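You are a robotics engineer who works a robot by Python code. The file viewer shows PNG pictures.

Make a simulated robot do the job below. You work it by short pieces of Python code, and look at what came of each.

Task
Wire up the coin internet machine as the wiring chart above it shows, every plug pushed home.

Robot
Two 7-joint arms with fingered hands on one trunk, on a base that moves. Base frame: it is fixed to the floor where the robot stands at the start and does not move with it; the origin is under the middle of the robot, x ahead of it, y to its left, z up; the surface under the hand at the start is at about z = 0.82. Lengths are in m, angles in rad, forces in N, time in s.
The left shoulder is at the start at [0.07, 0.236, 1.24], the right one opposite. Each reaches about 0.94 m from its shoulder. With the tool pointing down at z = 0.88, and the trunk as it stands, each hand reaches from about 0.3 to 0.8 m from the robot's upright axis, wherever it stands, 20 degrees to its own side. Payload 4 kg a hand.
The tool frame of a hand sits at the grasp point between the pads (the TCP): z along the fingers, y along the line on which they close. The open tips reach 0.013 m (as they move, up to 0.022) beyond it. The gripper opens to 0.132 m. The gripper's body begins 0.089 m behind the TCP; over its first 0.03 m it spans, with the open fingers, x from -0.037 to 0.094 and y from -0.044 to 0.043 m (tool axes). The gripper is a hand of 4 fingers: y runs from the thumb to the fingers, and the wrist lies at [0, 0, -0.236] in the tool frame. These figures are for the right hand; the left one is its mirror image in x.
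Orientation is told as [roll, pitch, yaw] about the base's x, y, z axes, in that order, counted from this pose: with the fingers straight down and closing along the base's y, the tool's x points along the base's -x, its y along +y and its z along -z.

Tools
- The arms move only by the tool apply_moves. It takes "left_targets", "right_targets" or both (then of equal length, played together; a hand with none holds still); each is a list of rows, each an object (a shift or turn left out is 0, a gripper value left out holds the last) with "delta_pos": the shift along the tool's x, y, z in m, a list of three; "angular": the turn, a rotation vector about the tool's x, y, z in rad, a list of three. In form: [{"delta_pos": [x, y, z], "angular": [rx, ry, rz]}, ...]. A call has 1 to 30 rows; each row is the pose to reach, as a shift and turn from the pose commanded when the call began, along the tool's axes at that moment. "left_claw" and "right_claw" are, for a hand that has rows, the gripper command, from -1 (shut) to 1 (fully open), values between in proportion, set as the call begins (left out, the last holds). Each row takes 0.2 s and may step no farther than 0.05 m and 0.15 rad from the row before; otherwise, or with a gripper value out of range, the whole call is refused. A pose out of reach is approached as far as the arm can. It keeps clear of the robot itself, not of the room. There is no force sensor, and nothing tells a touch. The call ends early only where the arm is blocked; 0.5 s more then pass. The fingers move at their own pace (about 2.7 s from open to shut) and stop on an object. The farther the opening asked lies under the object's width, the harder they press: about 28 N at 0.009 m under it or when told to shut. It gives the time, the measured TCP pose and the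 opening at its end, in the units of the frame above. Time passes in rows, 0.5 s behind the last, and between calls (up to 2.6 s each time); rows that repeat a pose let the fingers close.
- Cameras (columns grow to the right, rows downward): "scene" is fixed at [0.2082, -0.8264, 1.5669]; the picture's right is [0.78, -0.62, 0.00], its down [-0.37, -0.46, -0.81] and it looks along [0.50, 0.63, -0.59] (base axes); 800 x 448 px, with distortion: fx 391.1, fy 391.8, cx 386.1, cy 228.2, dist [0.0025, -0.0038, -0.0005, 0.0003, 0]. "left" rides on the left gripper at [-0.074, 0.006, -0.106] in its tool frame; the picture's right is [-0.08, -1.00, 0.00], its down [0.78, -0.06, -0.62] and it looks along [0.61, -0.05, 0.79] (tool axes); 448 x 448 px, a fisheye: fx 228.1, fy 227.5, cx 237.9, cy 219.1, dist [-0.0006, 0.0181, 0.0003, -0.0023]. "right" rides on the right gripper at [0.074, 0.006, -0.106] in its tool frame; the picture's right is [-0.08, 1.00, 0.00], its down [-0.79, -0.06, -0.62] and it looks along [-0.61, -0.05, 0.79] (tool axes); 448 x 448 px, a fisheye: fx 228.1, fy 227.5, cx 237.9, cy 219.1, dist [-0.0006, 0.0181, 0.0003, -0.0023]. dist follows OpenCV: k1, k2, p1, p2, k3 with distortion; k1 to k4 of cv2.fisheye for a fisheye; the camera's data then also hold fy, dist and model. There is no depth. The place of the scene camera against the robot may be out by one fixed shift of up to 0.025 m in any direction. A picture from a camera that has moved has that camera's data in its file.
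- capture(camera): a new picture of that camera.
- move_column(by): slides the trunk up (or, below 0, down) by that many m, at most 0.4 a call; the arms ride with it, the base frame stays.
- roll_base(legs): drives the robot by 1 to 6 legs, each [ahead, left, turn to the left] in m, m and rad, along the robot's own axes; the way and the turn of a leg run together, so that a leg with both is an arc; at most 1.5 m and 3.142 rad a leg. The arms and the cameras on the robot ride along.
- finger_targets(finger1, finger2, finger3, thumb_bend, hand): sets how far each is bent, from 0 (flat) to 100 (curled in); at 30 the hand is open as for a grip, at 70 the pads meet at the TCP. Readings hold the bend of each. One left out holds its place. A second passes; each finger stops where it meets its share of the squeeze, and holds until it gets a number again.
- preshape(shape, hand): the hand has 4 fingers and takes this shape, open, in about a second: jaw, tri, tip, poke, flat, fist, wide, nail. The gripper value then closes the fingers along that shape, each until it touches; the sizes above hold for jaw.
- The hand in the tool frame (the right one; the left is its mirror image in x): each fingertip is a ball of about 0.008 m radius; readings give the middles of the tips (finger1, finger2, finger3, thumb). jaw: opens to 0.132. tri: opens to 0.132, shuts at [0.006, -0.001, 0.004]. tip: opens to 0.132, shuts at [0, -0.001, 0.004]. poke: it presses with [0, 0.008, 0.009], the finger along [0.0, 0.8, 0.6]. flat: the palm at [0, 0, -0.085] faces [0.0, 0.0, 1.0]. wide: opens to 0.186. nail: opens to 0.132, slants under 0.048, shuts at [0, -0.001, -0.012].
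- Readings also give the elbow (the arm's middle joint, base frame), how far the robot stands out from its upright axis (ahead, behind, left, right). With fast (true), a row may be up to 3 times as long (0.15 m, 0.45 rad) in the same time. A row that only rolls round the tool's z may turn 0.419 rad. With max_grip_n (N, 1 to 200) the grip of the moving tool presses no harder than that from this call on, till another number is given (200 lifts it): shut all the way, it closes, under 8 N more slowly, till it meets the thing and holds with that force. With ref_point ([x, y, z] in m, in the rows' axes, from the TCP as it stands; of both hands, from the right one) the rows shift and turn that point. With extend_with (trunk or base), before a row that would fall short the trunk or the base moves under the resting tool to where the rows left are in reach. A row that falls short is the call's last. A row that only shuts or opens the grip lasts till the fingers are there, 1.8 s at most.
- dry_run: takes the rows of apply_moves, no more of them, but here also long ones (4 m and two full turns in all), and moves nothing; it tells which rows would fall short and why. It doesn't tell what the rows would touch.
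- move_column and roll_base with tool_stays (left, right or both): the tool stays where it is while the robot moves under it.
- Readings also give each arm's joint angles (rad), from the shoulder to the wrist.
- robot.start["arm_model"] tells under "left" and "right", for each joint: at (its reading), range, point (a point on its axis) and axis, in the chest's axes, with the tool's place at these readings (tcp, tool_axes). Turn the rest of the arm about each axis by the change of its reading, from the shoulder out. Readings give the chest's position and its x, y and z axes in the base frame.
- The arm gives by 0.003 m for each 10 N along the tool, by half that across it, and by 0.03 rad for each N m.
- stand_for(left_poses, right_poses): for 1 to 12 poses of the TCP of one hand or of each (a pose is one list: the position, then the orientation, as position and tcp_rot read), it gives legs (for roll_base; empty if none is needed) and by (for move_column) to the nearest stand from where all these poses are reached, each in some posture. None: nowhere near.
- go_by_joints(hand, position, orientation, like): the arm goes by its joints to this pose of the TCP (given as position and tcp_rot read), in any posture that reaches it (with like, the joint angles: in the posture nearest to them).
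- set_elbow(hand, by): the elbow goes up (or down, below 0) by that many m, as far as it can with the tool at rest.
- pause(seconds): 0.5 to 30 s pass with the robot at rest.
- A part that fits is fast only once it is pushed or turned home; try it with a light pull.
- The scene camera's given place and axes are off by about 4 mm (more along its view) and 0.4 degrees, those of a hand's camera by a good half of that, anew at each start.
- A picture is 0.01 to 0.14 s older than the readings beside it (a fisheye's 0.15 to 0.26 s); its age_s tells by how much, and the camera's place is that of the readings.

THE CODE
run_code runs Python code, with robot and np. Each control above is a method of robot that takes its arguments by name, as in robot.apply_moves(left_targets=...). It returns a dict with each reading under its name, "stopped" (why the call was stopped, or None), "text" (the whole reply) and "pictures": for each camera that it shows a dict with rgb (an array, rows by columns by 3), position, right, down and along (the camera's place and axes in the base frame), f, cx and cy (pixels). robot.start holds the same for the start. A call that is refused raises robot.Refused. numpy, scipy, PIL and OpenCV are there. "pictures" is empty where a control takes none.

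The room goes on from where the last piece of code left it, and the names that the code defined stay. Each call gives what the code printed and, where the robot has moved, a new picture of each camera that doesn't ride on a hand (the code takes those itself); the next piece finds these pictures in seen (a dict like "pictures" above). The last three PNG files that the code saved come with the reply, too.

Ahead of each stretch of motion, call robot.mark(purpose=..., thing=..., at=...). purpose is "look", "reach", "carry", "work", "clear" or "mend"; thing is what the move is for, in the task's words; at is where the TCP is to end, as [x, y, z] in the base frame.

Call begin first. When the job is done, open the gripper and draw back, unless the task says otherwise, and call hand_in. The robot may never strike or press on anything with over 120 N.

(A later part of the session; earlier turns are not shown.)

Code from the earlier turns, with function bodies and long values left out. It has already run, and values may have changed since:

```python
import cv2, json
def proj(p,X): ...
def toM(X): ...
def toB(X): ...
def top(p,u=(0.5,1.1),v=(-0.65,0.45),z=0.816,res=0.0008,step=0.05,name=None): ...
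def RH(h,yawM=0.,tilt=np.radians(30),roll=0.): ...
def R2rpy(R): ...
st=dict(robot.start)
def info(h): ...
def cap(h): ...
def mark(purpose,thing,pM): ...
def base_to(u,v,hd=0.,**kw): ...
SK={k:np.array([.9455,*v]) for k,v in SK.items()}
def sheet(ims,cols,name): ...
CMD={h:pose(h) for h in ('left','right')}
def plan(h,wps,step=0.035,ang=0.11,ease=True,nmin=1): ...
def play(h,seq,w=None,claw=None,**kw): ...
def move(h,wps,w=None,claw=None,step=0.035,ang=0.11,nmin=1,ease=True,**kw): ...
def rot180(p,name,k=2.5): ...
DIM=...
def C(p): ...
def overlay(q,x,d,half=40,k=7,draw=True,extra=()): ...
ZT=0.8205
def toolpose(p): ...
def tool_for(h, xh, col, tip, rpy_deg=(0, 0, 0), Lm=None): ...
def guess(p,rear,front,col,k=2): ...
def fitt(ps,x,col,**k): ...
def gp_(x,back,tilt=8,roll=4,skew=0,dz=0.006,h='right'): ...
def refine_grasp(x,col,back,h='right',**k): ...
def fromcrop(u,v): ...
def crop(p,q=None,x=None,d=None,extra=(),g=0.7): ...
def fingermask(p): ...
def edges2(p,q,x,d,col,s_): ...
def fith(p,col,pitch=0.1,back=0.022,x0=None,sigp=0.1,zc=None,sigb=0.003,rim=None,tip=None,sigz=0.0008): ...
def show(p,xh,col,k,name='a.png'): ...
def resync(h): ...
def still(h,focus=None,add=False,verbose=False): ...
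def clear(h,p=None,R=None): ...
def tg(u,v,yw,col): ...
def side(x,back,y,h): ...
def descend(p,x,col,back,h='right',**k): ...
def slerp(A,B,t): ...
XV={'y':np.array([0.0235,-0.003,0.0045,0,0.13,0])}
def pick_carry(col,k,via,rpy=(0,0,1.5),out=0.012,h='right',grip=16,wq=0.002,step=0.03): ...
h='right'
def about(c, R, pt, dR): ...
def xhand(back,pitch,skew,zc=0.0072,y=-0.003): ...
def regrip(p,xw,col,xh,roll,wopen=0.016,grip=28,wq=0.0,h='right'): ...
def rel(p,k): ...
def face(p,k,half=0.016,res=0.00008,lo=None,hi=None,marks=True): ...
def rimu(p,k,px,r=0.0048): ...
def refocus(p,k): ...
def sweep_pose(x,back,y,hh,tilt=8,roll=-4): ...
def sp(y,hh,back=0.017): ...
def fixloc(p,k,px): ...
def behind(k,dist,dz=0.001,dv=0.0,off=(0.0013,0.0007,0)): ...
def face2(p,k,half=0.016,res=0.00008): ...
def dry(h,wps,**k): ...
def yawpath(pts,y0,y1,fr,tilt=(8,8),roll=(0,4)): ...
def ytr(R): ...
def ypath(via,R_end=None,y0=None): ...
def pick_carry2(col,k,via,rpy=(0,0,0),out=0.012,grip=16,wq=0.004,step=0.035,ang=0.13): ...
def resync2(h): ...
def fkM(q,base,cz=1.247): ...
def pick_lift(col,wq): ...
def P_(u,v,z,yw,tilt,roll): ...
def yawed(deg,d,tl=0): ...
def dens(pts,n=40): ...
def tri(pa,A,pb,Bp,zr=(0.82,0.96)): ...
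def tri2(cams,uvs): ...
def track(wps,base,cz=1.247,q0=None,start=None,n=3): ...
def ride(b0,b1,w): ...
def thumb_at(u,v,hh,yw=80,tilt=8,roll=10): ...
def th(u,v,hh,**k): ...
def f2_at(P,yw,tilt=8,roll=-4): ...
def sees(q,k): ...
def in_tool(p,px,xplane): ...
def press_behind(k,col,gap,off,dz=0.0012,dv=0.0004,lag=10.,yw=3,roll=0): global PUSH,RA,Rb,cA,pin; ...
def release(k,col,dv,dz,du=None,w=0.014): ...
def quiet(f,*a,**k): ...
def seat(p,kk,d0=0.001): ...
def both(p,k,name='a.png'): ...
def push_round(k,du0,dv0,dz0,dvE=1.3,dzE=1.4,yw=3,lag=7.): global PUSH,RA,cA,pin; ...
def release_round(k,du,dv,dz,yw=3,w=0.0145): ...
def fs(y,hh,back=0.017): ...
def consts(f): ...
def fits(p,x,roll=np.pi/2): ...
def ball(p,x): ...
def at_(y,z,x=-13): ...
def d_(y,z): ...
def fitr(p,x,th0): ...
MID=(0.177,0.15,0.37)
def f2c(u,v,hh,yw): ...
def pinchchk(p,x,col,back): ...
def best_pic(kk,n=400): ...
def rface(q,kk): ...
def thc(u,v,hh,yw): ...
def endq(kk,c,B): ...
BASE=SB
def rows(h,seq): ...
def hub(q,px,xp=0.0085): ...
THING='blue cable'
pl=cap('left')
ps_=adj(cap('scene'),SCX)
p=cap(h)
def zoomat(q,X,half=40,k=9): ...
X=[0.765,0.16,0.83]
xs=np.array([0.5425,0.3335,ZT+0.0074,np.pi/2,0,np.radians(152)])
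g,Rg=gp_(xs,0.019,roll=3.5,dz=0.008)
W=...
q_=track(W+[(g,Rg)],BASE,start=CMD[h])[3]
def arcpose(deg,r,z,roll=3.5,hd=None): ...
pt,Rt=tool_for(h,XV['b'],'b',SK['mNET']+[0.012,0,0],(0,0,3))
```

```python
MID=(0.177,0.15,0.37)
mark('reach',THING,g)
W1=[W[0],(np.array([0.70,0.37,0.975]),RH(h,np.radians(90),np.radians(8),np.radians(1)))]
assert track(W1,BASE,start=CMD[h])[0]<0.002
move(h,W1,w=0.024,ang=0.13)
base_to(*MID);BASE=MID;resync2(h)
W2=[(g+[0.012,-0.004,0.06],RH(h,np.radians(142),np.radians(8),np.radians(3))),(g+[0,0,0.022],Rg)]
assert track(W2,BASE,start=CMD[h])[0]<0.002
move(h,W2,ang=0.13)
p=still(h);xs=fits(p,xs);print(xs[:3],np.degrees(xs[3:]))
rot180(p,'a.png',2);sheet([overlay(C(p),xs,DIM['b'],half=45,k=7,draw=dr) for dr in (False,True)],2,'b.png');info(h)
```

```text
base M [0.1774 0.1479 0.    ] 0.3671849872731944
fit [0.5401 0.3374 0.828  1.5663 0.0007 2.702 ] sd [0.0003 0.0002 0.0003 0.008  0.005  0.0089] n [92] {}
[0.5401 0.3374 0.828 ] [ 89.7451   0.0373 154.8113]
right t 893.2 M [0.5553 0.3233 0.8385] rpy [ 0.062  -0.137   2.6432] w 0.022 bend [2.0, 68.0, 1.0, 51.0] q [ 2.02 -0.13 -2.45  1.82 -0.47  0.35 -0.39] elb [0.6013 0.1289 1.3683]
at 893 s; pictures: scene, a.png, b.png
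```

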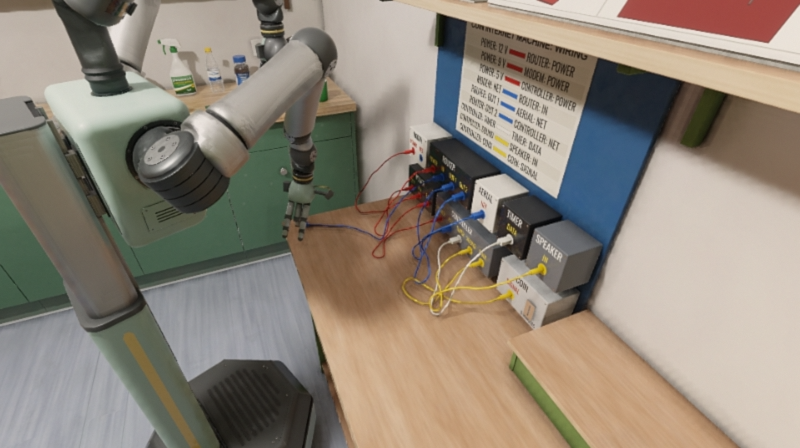

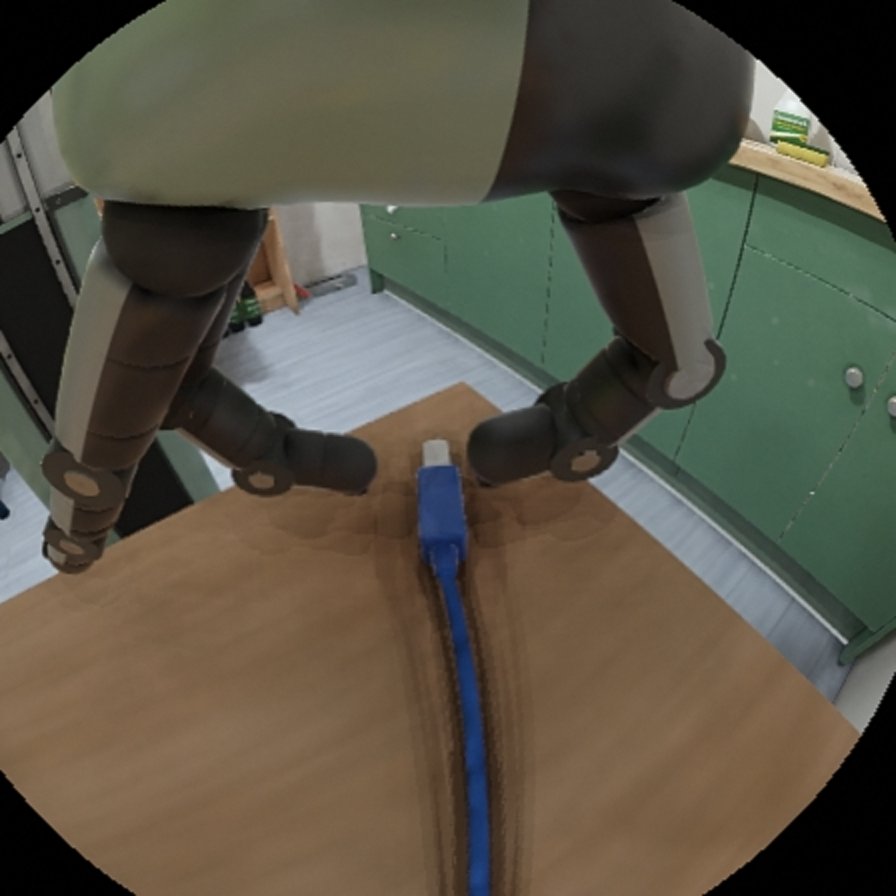

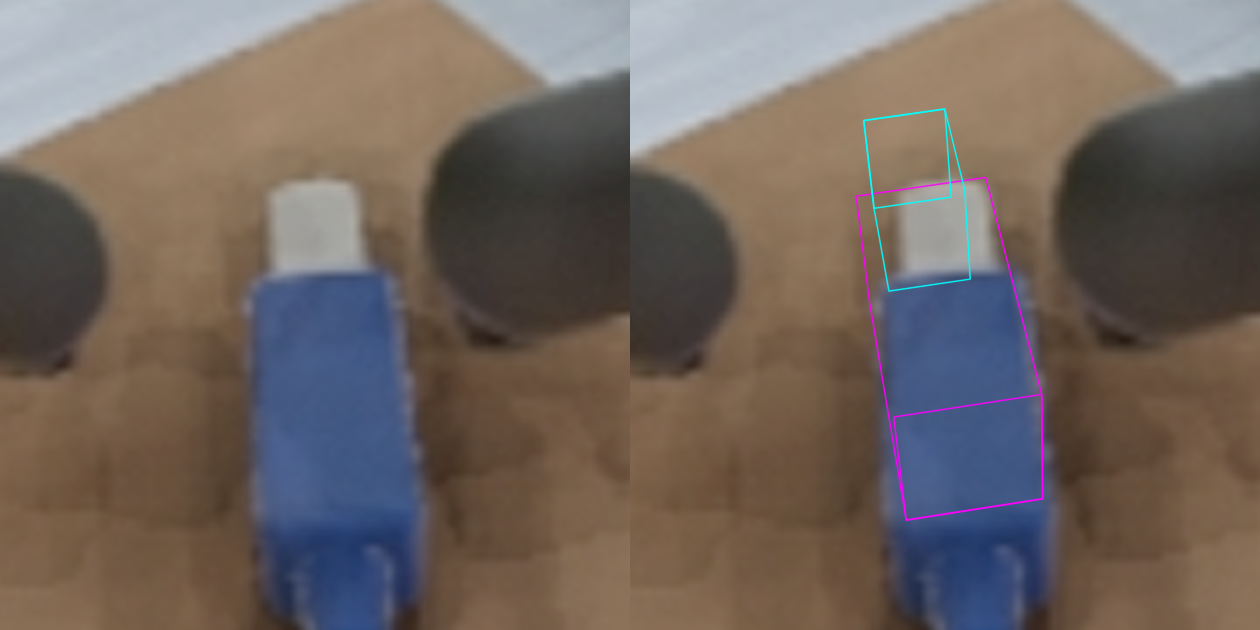

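```python
x0=xs.copy();x0[5]=np.radians(151);x0[:3]-=0.012*np.array([np.cos(x0[5]),np.sin(x0[5]),0])
xs=fits(p,x0);xs=fits(p,xs);print(xs[:3],np.degrees(xs[3:]))
xf=fitt([p],np.r_[xs[:3],0,0,xs[5]],'b')
sheet([overlay(C(p),x_,DIM['b'],half=45,k=7,draw=True) for x_ in (xs,xf)],2,'b.png')
print(((toolpose(p)[0]-CMD[h][0])*1000).round(1))
```

```text
fit [0.551  0.3334 0.8281 1.5728 0.0023 2.6003] sd [0.0002 0.0002 0.0003 0.0083 0.005  0.0057] n [129] {}
fit [0.551  0.3334 0.8281 1.5731 0.0022 2.5998] sd [0.0002 0.0002 0.0003 0.0083 0.005  0.0057] n [128] {}
[0.551  0.3334 0.8281] [ 90.1346   0.126  148.9587]
fit [ 0.549   0.3336  0.827  -0.0022 -0.0015  2.6088] sd [0.0003 0.0002 0.0003 0.009  0.005  0.0072] n [89] {}
[-1.5  0.6 -0.2]
at 893 s; pictures: b.png
```

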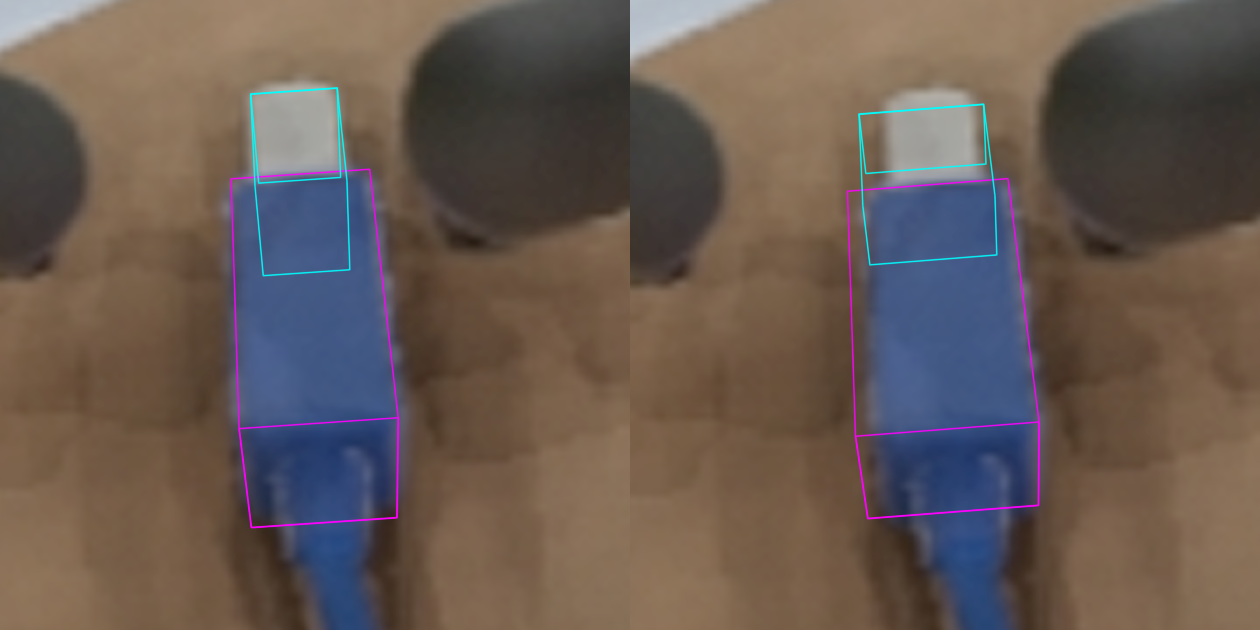

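```python
off=toolpose(p)[0]-CMD[h][0]
g,Rg=gp_(xs,0.019,roll=3.5,dz=0.008);g[:2]-=off[:2]
mark('reach',THING,g)
move(h,[(g+[0,0,0.011],Rg),(g,Rg)],step=0.009)
play(h,[CMD[h]],w=0.004,max_grip_n=5);print('shut',st[h+'_grip_width'])
W2=[(g+[-0.004,0.001,0.018],Rg),arcpose(158,0.405,0.045),arcpose(175,0.415,0.055)]
mark('carry',THING,arcpose(203,0.39,0.009)[0])
assert track(W2,BASE,start=CMD[h])[0]<0.002
move(h,W2[:1],step=0.009,ease=False);print('lifted',st[h+'_grip_width'])
if st[h+'_grip_width']>0.005:
    move(h,W2[1:],step=0.028,w=0.004,max_grip_n=10)
p=cap(h);rot180(p,'a.png',2);info(h)
pl=cap('left');top(pl,u=(0.45,1.0),v=(-0.25,0.45),name='b.png')
```

```text
shut 0.0095
lifted 0.009
right t 899.1 M [0.4836 0.1734 0.8634] rpy [ 0.06   -0.141   3.0462] w 0.0084 bend [19.0, 73.0, 20.0, 56.0] q [ 1.97  0.26 -2.27  2.34 -0.82  0.05 -0.78] elb [0.6532 0.0105 1.3561]
at 899 s; pictures: scene, a.png, b.png
```

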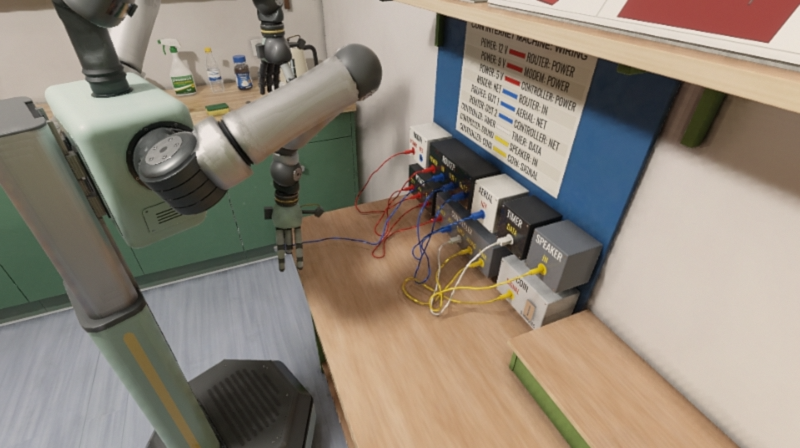

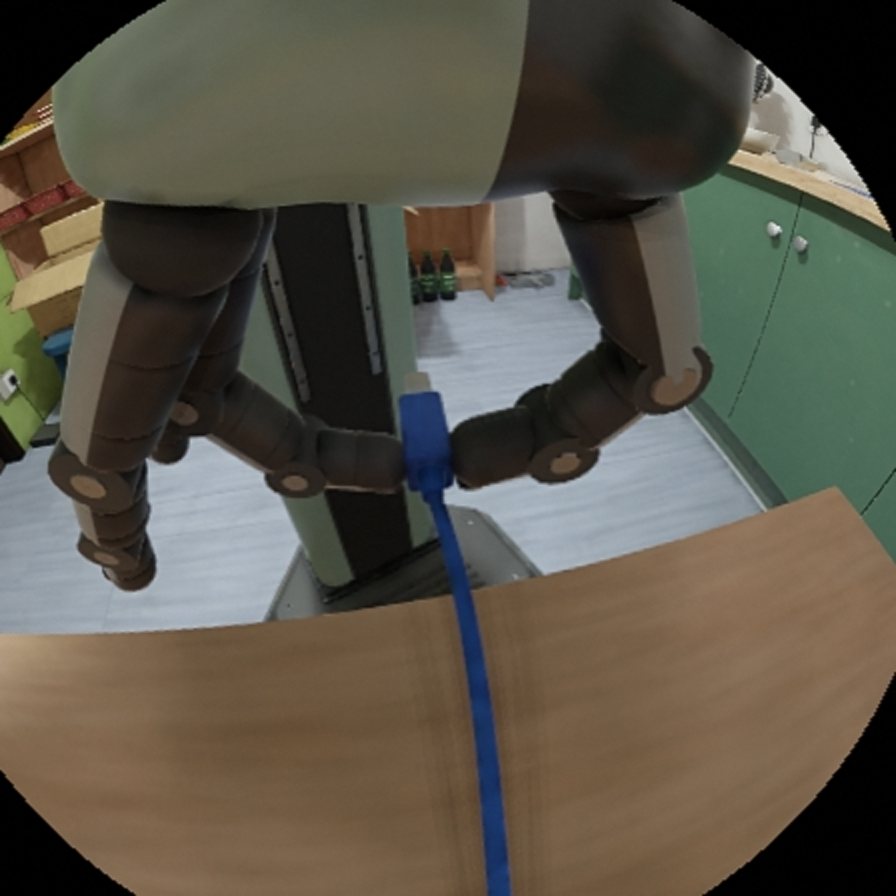

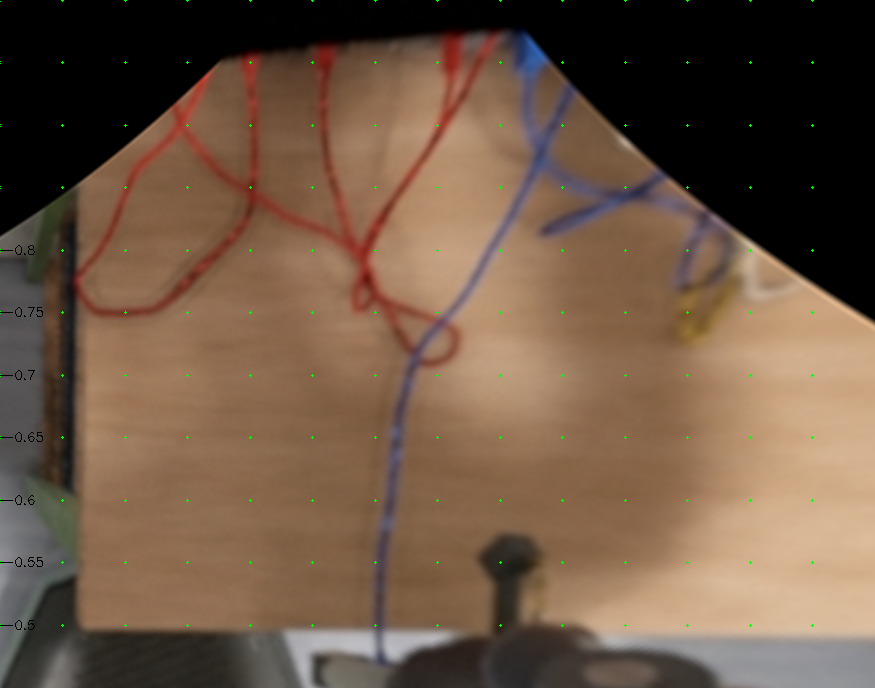

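```python
gd,Rd=arcpose(204,0.393,0.0085,roll=6)
W2=[arcpose(192,0.418,0.05),arcpose(204,0.402,0.028,roll=5),(gd,Rd)]
print(track(W2,BASE,start=CMD[h]))
assert track(W2,BASE,start=CMD[h])[0]<0.002
mark('carry',THING,gd)
move(h,W2,step=0.025)
p=still(h);rot180(p,'a.png',2);tp,tR=toolpose(p)
print(st[h+'_grip_width'],'tips h',[float(round((tp+tR@t)[2]-ZT,4)) for t in np.array(st[h+'_fingertips'])])
pl=cap('left');top(pl,u=(0.45,1.0),v=(-0.25,0.45),name='b.png')
```

```text
(np.float64(0.0009), np.float64(0.0), np.float64(1.08), array([ 1.55,  1.03, -2.07,  2.37, -1.35, -0.27, -1.87]))
0.0076 tips h [0.0396, 0.0498, 0.0463, 0.0513]
at 902 s; pictures: scene, a.png, b.png
```

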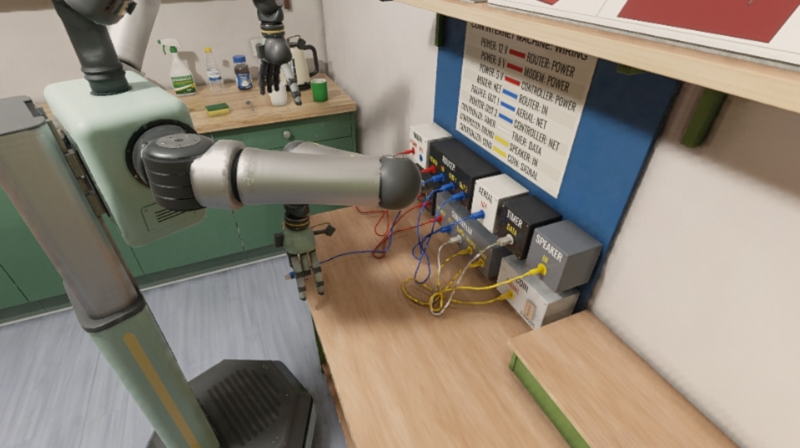

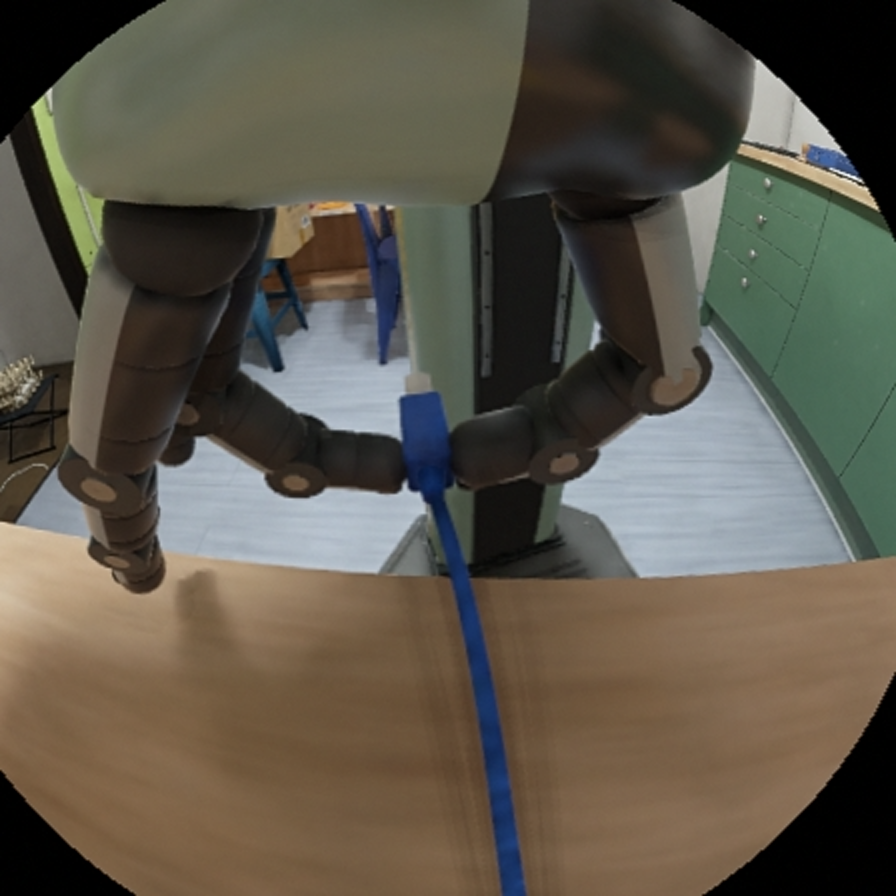

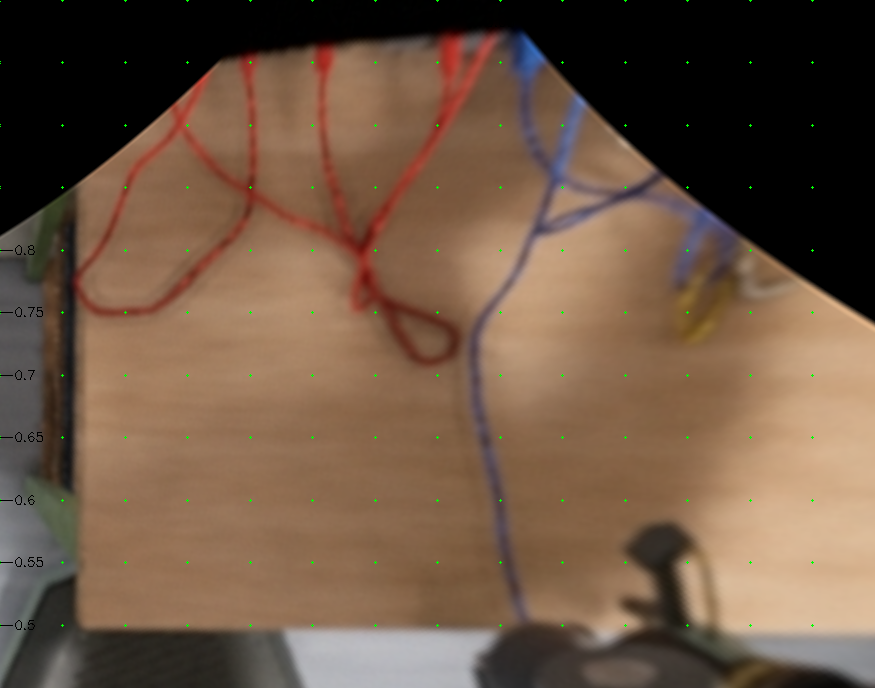

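```python
info(h);print(CMD[h][0]);resync2(h);print(CMD[h][0],R2rpy(CMD[h][1]))
print({k_:v for k_,v in st.items() if 'chest' in k_ or 'column' in k_})
W2=[arcpose(204,0.402,0.028,roll=5),(gd,Rd)]
print(track(W2,BASE,start=CMD[h]))
o=robot.dry_run(right_targets=rows(h,plan(h,W2,0.025)));print(o['text'][:900])
```

```text
right t 901.6 M [0.4909 0.0588 0.8596] rpy [ 0.063 -0.145 -2.975] w 0.0076 bend [21.0, 73.0, 21.0, 56.0] q [ 1.48  0.79 -1.81  2.51 -1.46 -0.13 -1.23] elb [ 0.6541 -0.1636  1.2124]
[ 0.5407 -0.0271  0.8173]
[0.4893 0.0601 0.8588] [ 0.0635 -0.142  -2.9696]
{'chest position': [0.2139, 0.0954, 1.2446], 'chest axes': [[0.9955, 0.0944, -0.0031], [-0.0944, 0.9955, 0.0004], [0.0031, -0.0001, 1.0]]}
(0, np.float64(0.02), np.float64(1.08), array([ 1.55,  1.03, -2.07,  2.37, -1.35, -0.27, -1.87]))
right hand would fall short: row 1, 2 (row 1: joint 4, 5 at its end (1 is at the shoulder); short by 0.018 m and 0.017 rad; another posture of the arm reaches the last pose; with extend_with the robot looks for a place from which the rows are in reach)
right fingertips at the last pose, as now bent (base frame): [[0.548, -0.251, 0.821], [0.516, -0.182, 0.828], [0.503, -0.257, 0.828], [0.513, -0.156, 0.828]]
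at 902 s; pictures: scene
```

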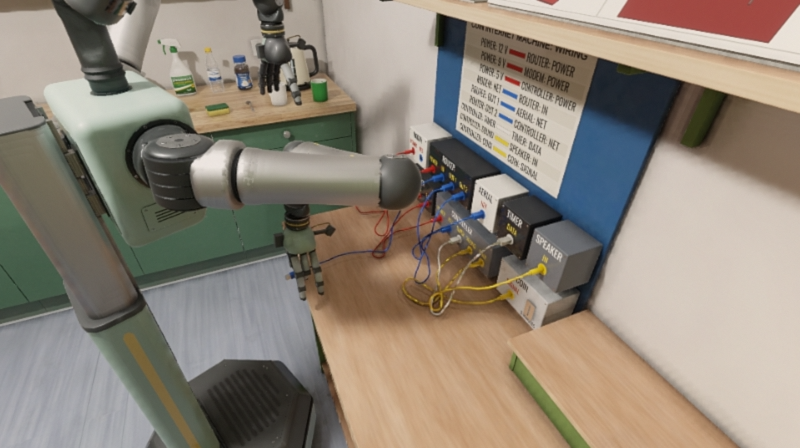

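```python
print([ (j['range']) for j in robot.start['arm_model']['right']['joints']] if 'joints' in robot.start['arm_model']['right'] else robot.start['arm_model']['right'])
def dry(W,step=0.025):
    o=robot.dry_run(right_targets=rows(h,plan(h,W,step)));return o['text'].split('\n')[0][:260]
for end,r in ((204,0.393),(200,0.385),(196,0.375)):
  for tl in (8,4):
    for rl in (6,2):
        def ap(deg,r,z,roll):
            a=np.radians(deg);rear=np.array([0.907,0.139,0])+r*np.array([np.cos(a),np.sin(a),0])
            x=np.r_[rear+0.0265*np.array([np.cos(a),np.sin(a),0]),0,0,a];return gp_(x,0.019,tilt=tl,roll=roll,dz=z)
        W2=[ap(194,0.395,0.035,3),ap(end,r,0.02,rl),ap(end,r,0.0085,rl)]
        print(end,tl,rl,dry(W2))
```

```text
{'at': [-0.33161, 2.55516, 0.662, 1.76226, -1.42838, 0.90199, 0.76847], 'range': [[-1.15192, 2.96706], [-0.40143, 2.56563], [-2.56563, 2.56563], [0.03491, 2.51327], [-1.46608, 1.46608], [-2.00713, 2.00713], [-3.00197, 3.00197]], 'point': [[0.0662, -0.1616, 0.0006], [0.0662, -0.2348, 0.0006], [0.0942, -0.2925, 0.0828], [0.1865, -0.4108, 0.2767], [0.4211, -0.2545, 0.2778], [0.4641, -0.2988, 0.2294], [0.4644, -0.2988, 0.1744]], 'axis': [[0.0, -1.0, 0.0005], [-0.9465, 0.0002, 0.3227], [0.2688, -0.5529, 0.7887], [-0.441, 0.6573, 0.6111], [0.4269, -0.4454, 0.787], [0.7189, 0.6951, 0.0034], [0.0052, -0.0005, -1.0]], 'slides': [False, False, False, False, False, False, False], 'tcp': [0.4654, -0.2989, -0.007], 'tool_axes': [[-1.0, 0.0, -0.0052], [0.0, 1.0, -0.0005], [0.0052, -0.0005, -1.0]]}
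204 8 6 every row is in reach
204 8 2 every row is in reach
204 4 6 every row is in reach
204 4 2 every row is in reach
200 8 6 every row is in reach
200 8 2 every row is in reach
200 4 6 every row is in reach
200 4 2 every row is in reach
196 8 6 every row is in reach
196 8 2 every row is in reach
196 4 6 every row is in reach
196 4 2 every row is in reach
at 902 s; pictures: scene
```

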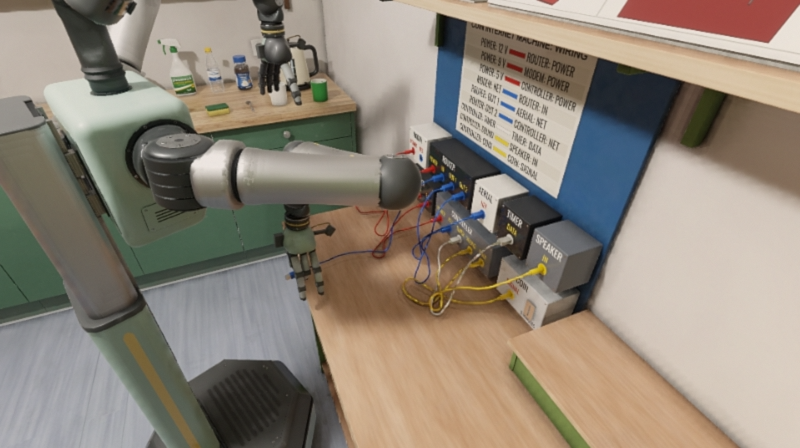

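```python
W2=[arcpose(194,0.395,0.035,4),arcpose(202,0.39,0.021,9),arcpose(202,0.388,0.0088,11)]
print(dry(W2));assert dry(W2).startswith('every')
mark('carry',THING,W2[-1][0])
o=move(h,W2,step=0.025)
p=still(h);tp,tR=toolpose(p);info(h)
hh=[float(round((tp+tR@t)[2]-ZT,4)) for t in np.array(st[h+'_fingertips'])]
print('tips h',hh,'tool-cmd',((tp-CMD[h][0])*1000).round(1))
rot180(p,'a.png',2)
pl=cap('left');top(pl,u=(0.45,1.0),v=(-0.25,0.45),name='b.png')
```

```text
every row is in reach
right t 903.8 M [ 0.5396 -0.0138  0.8197] rpy [ 0.19   -0.138  -2.7788] w 0.0084 bend [26.0, 74.0, 25.0, 90.0] q [ 1.66  0.84 -2.19  2.4  -1.34 -0.23 -1.63] elb [ 0.6489 -0.18    1.2448]
tips h [0.0087, 0.0131, 0.0143, 0.0102] tool-cmd [-0.2 -0.7  2.2]
at 904 s; pictures: scene, a.png, b.png
```

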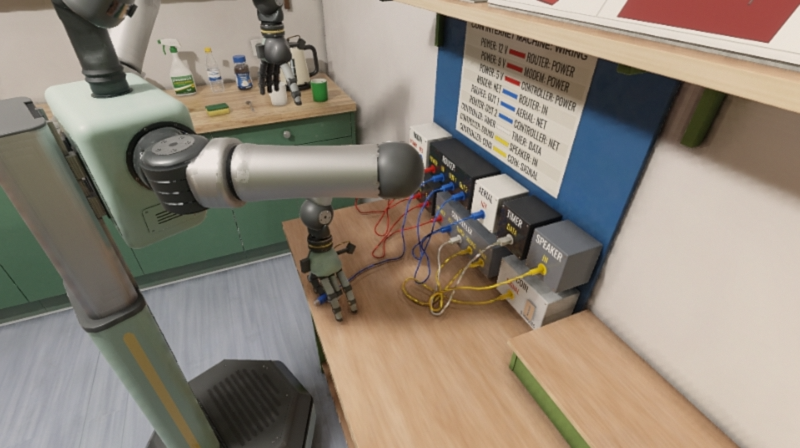

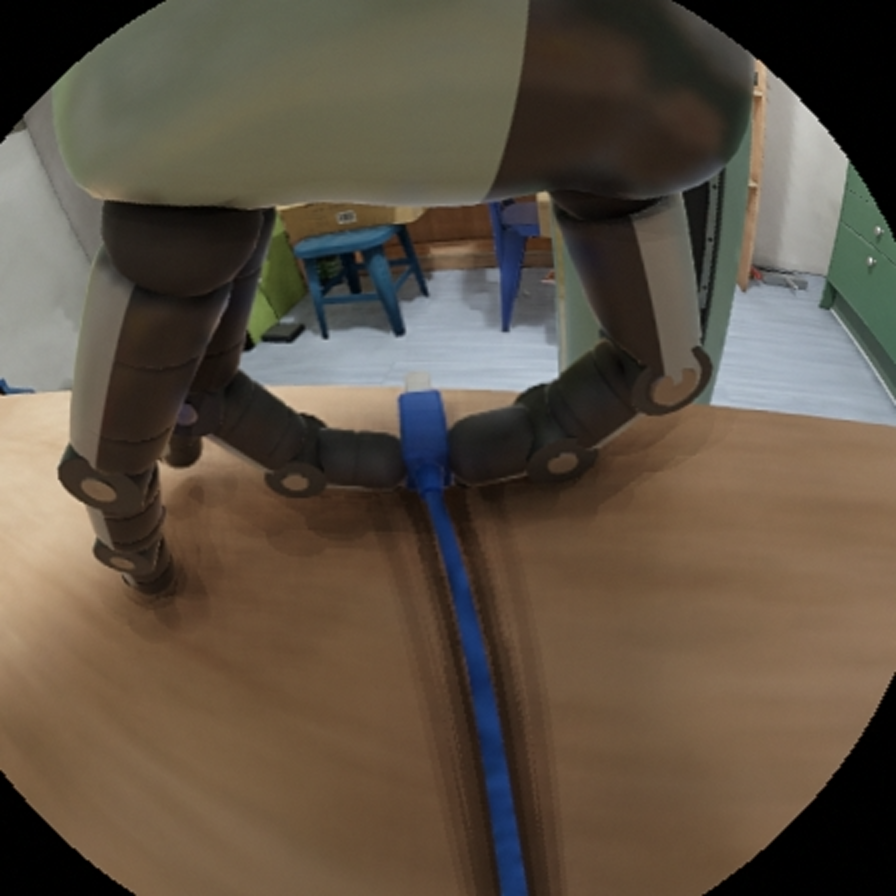

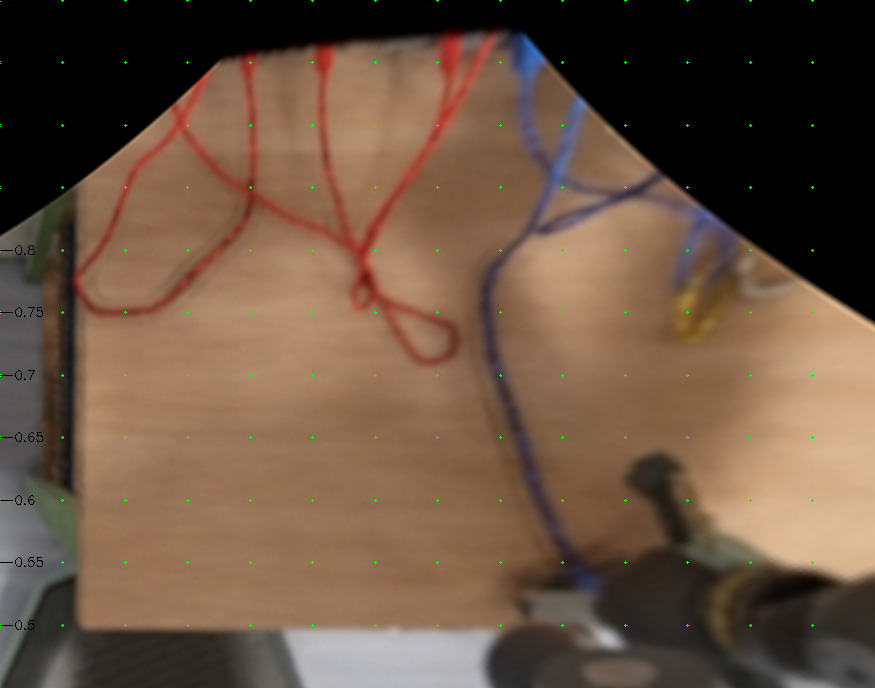

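```python
c0,Rr=CMD[h];c0=c0.copy()
gh,Rh=arcpose(202,0.385,0.028,4)
mark('clear',THING,gh)
play(h,[(c0+[0,0,0.0025],Rr)],w=0.025)
p1=cap(h)
move(h,[(gh,Rh)],step=0.009)
p=still(h);info(h);rot180(p1,'b.png',1.5);rot180(p,'a.png',2)
```

```text
right t 906.7 M [ 0.5428 -0.0111  0.8357] rpy [ 0.07   -0.14   -2.7678] w 0.0257 bend [1.0, 68.0, 1.0, 52.0] q [ 1.72  1.   -2.16  2.43 -1.29 -0.18 -1.78] elb [ 0.626  -0.2298  1.2551]
at 907 s; pictures: scene, b.png, a.png
```

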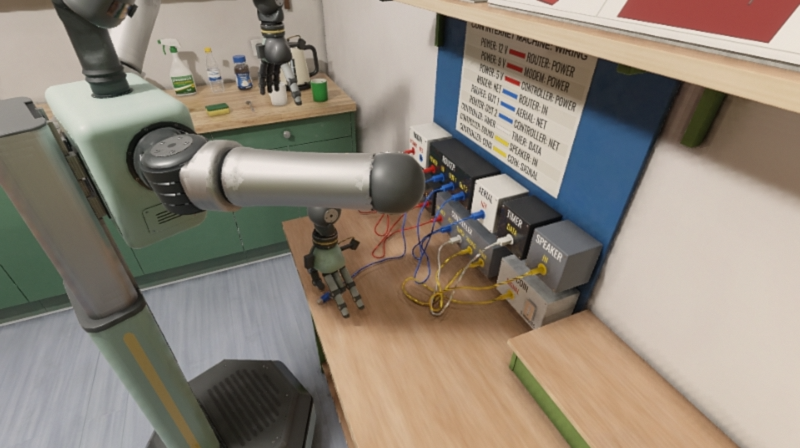

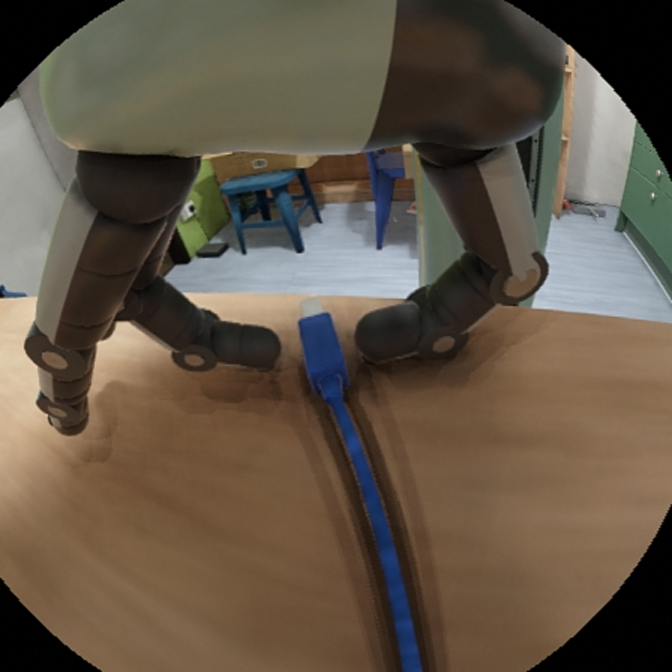

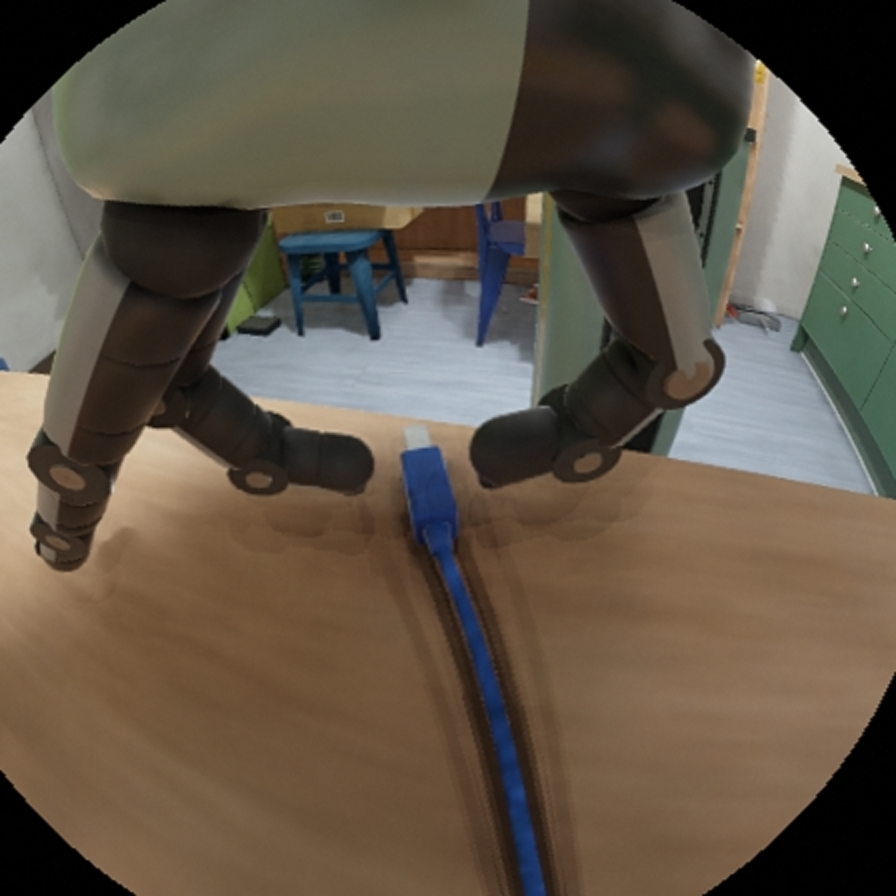

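```python
x0=guess(p,(434,528),(421,452),'b');x0[3]=np.pi/2;x0[2]=ZT+0.0074
xs=fits(p,x0);xs=fits(p,xs);print(xs[:3],np.degrees(xs[3:]))
xf=fitt([p],np.r_[xs[:3],0,0,xs[5]],'b')
sheet([overlay(C(p),x_,DIM['b'],half=45,k=7,draw=dr) for x_,dr in ((xs,False),(xs,True))],2,'b.png')
import linecache
ks=[k_ for k_ in linecache.cache if not k_.startswith('/')]
print(len(ks),ks[:3],ks[-3:])
```

```text
fit [ 0.5284 -0.0147  0.8277  1.5837  0.001  -2.6719] sd [0.0003 0.0001 0.0003 0.0064 0.005  0.0051] n [127] {}
fit [ 0.5285 -0.0147  0.8277  1.5833  0.001  -2.6718] sd [0.0003 0.0001 0.0003 0.0064 0.005  0.0051] n [127] {}
[ 0.5285 -0.0147  0.8277] [  90.7175    0.0561 -153.0853]
fit [ 0.5261 -0.0141  0.8266 -0.0017 -0.0025 -2.7527] sd [0.0003 0.0002 0.0003 0.0092 0.005  0.0081] n [102] {}
401 ['code0', 'code1', 'code2'] ['code398', 'code399', 'code400']
at 907 s; pictures: b.png
```

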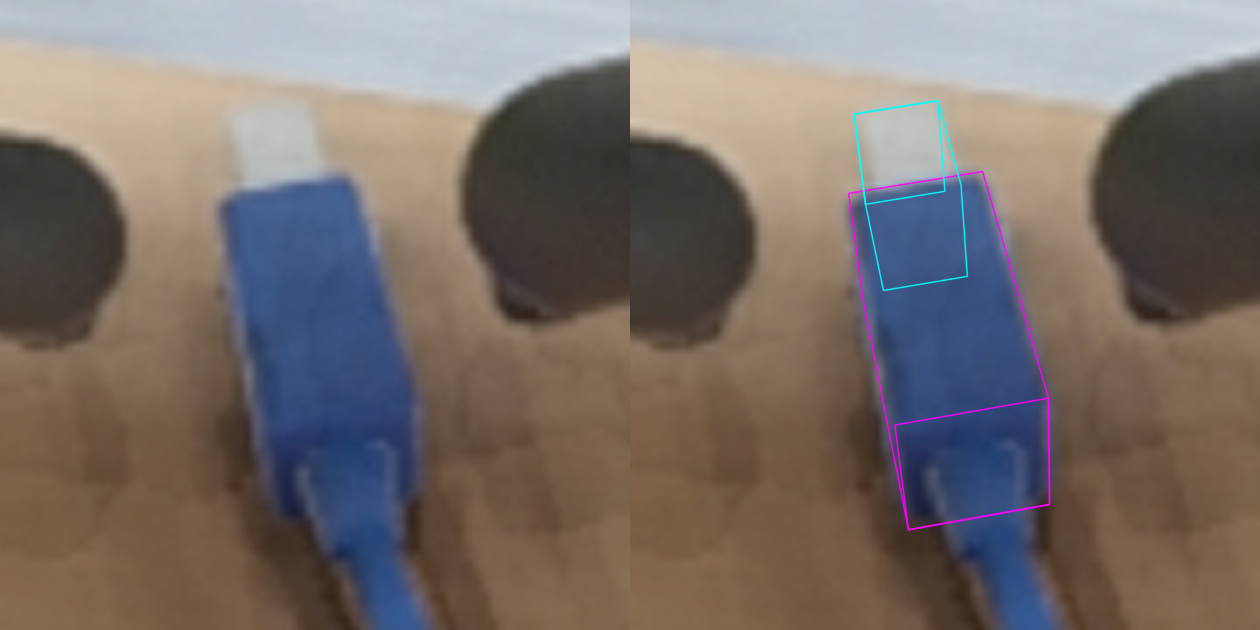

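```python
hits=[]
for i in range(len(ks)-1):
    src=''.join(linecache.getlines('code%d'%i))
    if ('xs' in src.replace('axs','')) and ('move(' in src or 'play(' in src) and i>200: hits.append(i)
print(hits)
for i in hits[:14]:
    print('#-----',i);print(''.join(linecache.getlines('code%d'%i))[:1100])
```

```text
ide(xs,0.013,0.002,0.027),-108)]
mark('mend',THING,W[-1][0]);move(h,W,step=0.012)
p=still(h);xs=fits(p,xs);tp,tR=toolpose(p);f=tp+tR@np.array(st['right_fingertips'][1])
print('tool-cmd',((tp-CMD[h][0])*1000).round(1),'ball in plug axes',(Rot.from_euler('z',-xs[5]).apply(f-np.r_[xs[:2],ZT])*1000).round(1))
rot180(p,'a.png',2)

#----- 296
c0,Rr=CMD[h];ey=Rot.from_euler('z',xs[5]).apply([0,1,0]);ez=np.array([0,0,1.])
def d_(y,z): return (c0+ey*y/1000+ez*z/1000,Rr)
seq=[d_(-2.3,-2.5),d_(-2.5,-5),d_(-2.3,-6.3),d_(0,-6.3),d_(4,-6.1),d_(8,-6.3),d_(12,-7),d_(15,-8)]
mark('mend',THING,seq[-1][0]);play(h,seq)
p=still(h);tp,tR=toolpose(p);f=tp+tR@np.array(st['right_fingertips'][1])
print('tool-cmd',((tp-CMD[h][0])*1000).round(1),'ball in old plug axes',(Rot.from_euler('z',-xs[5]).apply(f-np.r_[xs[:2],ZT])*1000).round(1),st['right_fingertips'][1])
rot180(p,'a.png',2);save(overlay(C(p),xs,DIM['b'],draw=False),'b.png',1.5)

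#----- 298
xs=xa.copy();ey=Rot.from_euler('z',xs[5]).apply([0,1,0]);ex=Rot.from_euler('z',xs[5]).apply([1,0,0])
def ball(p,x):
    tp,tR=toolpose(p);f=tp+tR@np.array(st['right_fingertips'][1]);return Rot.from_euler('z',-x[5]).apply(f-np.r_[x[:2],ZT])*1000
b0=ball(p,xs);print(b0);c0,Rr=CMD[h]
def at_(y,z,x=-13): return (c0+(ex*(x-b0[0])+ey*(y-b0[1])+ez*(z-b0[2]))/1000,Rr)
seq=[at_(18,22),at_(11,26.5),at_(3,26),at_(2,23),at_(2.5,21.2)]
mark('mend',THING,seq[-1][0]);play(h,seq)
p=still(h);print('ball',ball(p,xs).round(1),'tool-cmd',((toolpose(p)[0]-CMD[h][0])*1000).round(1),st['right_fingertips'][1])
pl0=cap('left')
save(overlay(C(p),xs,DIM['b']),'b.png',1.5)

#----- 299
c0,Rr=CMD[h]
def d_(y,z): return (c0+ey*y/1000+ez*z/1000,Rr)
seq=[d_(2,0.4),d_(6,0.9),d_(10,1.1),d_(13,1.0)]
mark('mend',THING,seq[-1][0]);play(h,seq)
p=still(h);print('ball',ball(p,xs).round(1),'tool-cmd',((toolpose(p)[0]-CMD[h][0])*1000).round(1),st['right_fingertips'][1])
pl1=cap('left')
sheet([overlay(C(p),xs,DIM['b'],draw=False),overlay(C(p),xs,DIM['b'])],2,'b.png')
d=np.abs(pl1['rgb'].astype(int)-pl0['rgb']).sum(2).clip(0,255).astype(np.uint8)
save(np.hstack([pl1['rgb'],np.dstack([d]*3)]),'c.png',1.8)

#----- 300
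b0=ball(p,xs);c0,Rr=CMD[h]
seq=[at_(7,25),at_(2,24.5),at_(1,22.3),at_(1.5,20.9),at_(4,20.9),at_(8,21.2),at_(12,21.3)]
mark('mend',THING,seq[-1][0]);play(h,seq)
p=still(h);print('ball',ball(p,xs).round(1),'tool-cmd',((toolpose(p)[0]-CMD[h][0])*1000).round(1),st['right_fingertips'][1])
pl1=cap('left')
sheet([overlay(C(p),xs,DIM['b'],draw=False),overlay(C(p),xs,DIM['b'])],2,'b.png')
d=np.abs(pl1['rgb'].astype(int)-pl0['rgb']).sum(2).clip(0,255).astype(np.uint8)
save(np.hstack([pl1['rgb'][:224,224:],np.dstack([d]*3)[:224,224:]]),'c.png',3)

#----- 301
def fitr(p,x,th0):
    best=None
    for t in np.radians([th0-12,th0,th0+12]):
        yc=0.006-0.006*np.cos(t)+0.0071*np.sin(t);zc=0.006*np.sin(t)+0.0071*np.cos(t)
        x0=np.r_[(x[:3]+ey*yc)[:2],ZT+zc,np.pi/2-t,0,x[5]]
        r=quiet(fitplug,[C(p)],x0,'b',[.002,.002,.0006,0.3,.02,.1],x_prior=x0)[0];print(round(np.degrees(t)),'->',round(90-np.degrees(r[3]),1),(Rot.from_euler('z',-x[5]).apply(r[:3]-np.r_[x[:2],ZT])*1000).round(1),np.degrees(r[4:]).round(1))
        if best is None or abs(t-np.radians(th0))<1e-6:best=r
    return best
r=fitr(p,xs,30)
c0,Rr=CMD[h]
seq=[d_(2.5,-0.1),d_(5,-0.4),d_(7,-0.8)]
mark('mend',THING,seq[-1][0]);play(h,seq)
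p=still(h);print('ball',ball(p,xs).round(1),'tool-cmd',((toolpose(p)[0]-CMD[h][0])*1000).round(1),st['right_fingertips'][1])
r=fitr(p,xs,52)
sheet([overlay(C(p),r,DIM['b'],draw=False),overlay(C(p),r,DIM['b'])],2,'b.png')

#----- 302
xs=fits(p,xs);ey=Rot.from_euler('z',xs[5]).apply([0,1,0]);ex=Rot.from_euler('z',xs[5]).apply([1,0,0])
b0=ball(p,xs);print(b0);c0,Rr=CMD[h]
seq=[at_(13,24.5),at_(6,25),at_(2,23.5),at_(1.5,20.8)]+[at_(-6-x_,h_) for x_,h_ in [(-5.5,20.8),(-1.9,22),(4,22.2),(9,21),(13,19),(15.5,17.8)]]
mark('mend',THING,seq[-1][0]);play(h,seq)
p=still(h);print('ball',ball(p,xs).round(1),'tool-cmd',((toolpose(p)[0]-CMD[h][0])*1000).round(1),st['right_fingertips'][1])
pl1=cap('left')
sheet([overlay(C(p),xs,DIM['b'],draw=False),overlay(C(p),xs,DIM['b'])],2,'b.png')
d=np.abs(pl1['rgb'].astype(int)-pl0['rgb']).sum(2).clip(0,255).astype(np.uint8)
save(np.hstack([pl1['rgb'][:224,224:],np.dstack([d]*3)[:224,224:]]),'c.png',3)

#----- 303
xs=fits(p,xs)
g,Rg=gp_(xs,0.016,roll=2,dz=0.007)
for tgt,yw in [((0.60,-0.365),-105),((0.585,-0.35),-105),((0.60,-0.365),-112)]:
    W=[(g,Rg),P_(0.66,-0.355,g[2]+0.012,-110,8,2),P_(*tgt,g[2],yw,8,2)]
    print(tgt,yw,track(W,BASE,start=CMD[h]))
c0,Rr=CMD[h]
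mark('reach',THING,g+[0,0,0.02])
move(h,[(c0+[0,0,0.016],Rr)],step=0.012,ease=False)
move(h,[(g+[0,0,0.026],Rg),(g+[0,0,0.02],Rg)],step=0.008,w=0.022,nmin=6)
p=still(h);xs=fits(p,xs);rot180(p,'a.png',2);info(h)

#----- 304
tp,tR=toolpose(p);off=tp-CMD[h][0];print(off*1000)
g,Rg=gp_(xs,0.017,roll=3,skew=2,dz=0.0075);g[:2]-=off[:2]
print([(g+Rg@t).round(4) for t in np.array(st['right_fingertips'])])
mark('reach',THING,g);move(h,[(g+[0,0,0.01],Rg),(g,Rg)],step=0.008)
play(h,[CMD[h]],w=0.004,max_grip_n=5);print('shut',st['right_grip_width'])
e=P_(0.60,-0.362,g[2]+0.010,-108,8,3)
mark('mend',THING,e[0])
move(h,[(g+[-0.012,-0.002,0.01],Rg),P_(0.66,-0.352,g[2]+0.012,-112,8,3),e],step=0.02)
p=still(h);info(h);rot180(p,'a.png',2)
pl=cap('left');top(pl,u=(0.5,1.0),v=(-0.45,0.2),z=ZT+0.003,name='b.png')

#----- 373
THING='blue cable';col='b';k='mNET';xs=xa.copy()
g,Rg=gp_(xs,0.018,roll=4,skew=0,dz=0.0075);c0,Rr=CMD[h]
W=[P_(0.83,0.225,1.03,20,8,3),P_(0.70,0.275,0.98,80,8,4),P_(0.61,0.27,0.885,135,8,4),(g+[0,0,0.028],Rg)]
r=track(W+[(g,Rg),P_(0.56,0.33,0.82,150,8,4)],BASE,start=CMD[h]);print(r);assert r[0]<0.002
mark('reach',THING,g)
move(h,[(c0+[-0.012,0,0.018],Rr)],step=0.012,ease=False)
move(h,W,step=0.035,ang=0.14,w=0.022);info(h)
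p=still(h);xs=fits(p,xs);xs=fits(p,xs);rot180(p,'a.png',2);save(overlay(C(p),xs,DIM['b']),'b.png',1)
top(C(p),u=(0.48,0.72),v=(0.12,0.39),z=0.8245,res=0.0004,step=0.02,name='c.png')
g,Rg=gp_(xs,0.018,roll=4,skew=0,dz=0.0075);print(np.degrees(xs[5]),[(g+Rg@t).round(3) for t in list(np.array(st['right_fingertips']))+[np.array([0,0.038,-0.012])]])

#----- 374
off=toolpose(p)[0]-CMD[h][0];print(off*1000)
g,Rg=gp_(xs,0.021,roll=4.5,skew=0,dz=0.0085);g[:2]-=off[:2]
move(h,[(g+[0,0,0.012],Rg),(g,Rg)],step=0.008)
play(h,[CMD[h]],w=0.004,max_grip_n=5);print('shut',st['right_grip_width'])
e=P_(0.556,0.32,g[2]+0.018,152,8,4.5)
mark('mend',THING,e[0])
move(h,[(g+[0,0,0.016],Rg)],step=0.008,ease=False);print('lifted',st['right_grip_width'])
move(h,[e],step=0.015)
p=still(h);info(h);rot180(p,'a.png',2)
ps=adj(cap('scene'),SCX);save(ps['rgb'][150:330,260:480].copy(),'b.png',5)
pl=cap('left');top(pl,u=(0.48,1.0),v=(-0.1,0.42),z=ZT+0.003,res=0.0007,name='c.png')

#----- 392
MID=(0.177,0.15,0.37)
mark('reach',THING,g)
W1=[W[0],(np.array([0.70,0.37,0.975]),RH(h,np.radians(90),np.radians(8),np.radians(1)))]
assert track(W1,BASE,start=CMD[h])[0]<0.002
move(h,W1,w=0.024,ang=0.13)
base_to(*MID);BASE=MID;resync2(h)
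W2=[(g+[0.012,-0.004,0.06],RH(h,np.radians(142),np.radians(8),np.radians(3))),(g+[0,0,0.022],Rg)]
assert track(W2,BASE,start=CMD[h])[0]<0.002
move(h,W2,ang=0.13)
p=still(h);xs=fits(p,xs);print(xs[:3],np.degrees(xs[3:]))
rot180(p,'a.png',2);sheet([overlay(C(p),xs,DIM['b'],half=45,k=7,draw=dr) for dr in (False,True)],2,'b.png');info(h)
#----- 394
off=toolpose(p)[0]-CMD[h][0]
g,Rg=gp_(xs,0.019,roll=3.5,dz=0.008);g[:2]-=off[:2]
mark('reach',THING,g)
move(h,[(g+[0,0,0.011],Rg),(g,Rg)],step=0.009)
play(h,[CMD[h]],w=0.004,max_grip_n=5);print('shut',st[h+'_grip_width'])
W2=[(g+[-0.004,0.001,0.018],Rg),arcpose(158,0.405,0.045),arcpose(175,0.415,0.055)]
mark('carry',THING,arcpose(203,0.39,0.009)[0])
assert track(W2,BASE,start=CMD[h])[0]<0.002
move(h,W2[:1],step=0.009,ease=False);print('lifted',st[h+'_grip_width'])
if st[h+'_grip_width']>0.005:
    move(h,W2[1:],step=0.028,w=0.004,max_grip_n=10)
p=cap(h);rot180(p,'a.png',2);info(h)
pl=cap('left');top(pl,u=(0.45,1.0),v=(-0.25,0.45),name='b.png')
at 907 s; pictures: none, as the robot has not moved
```

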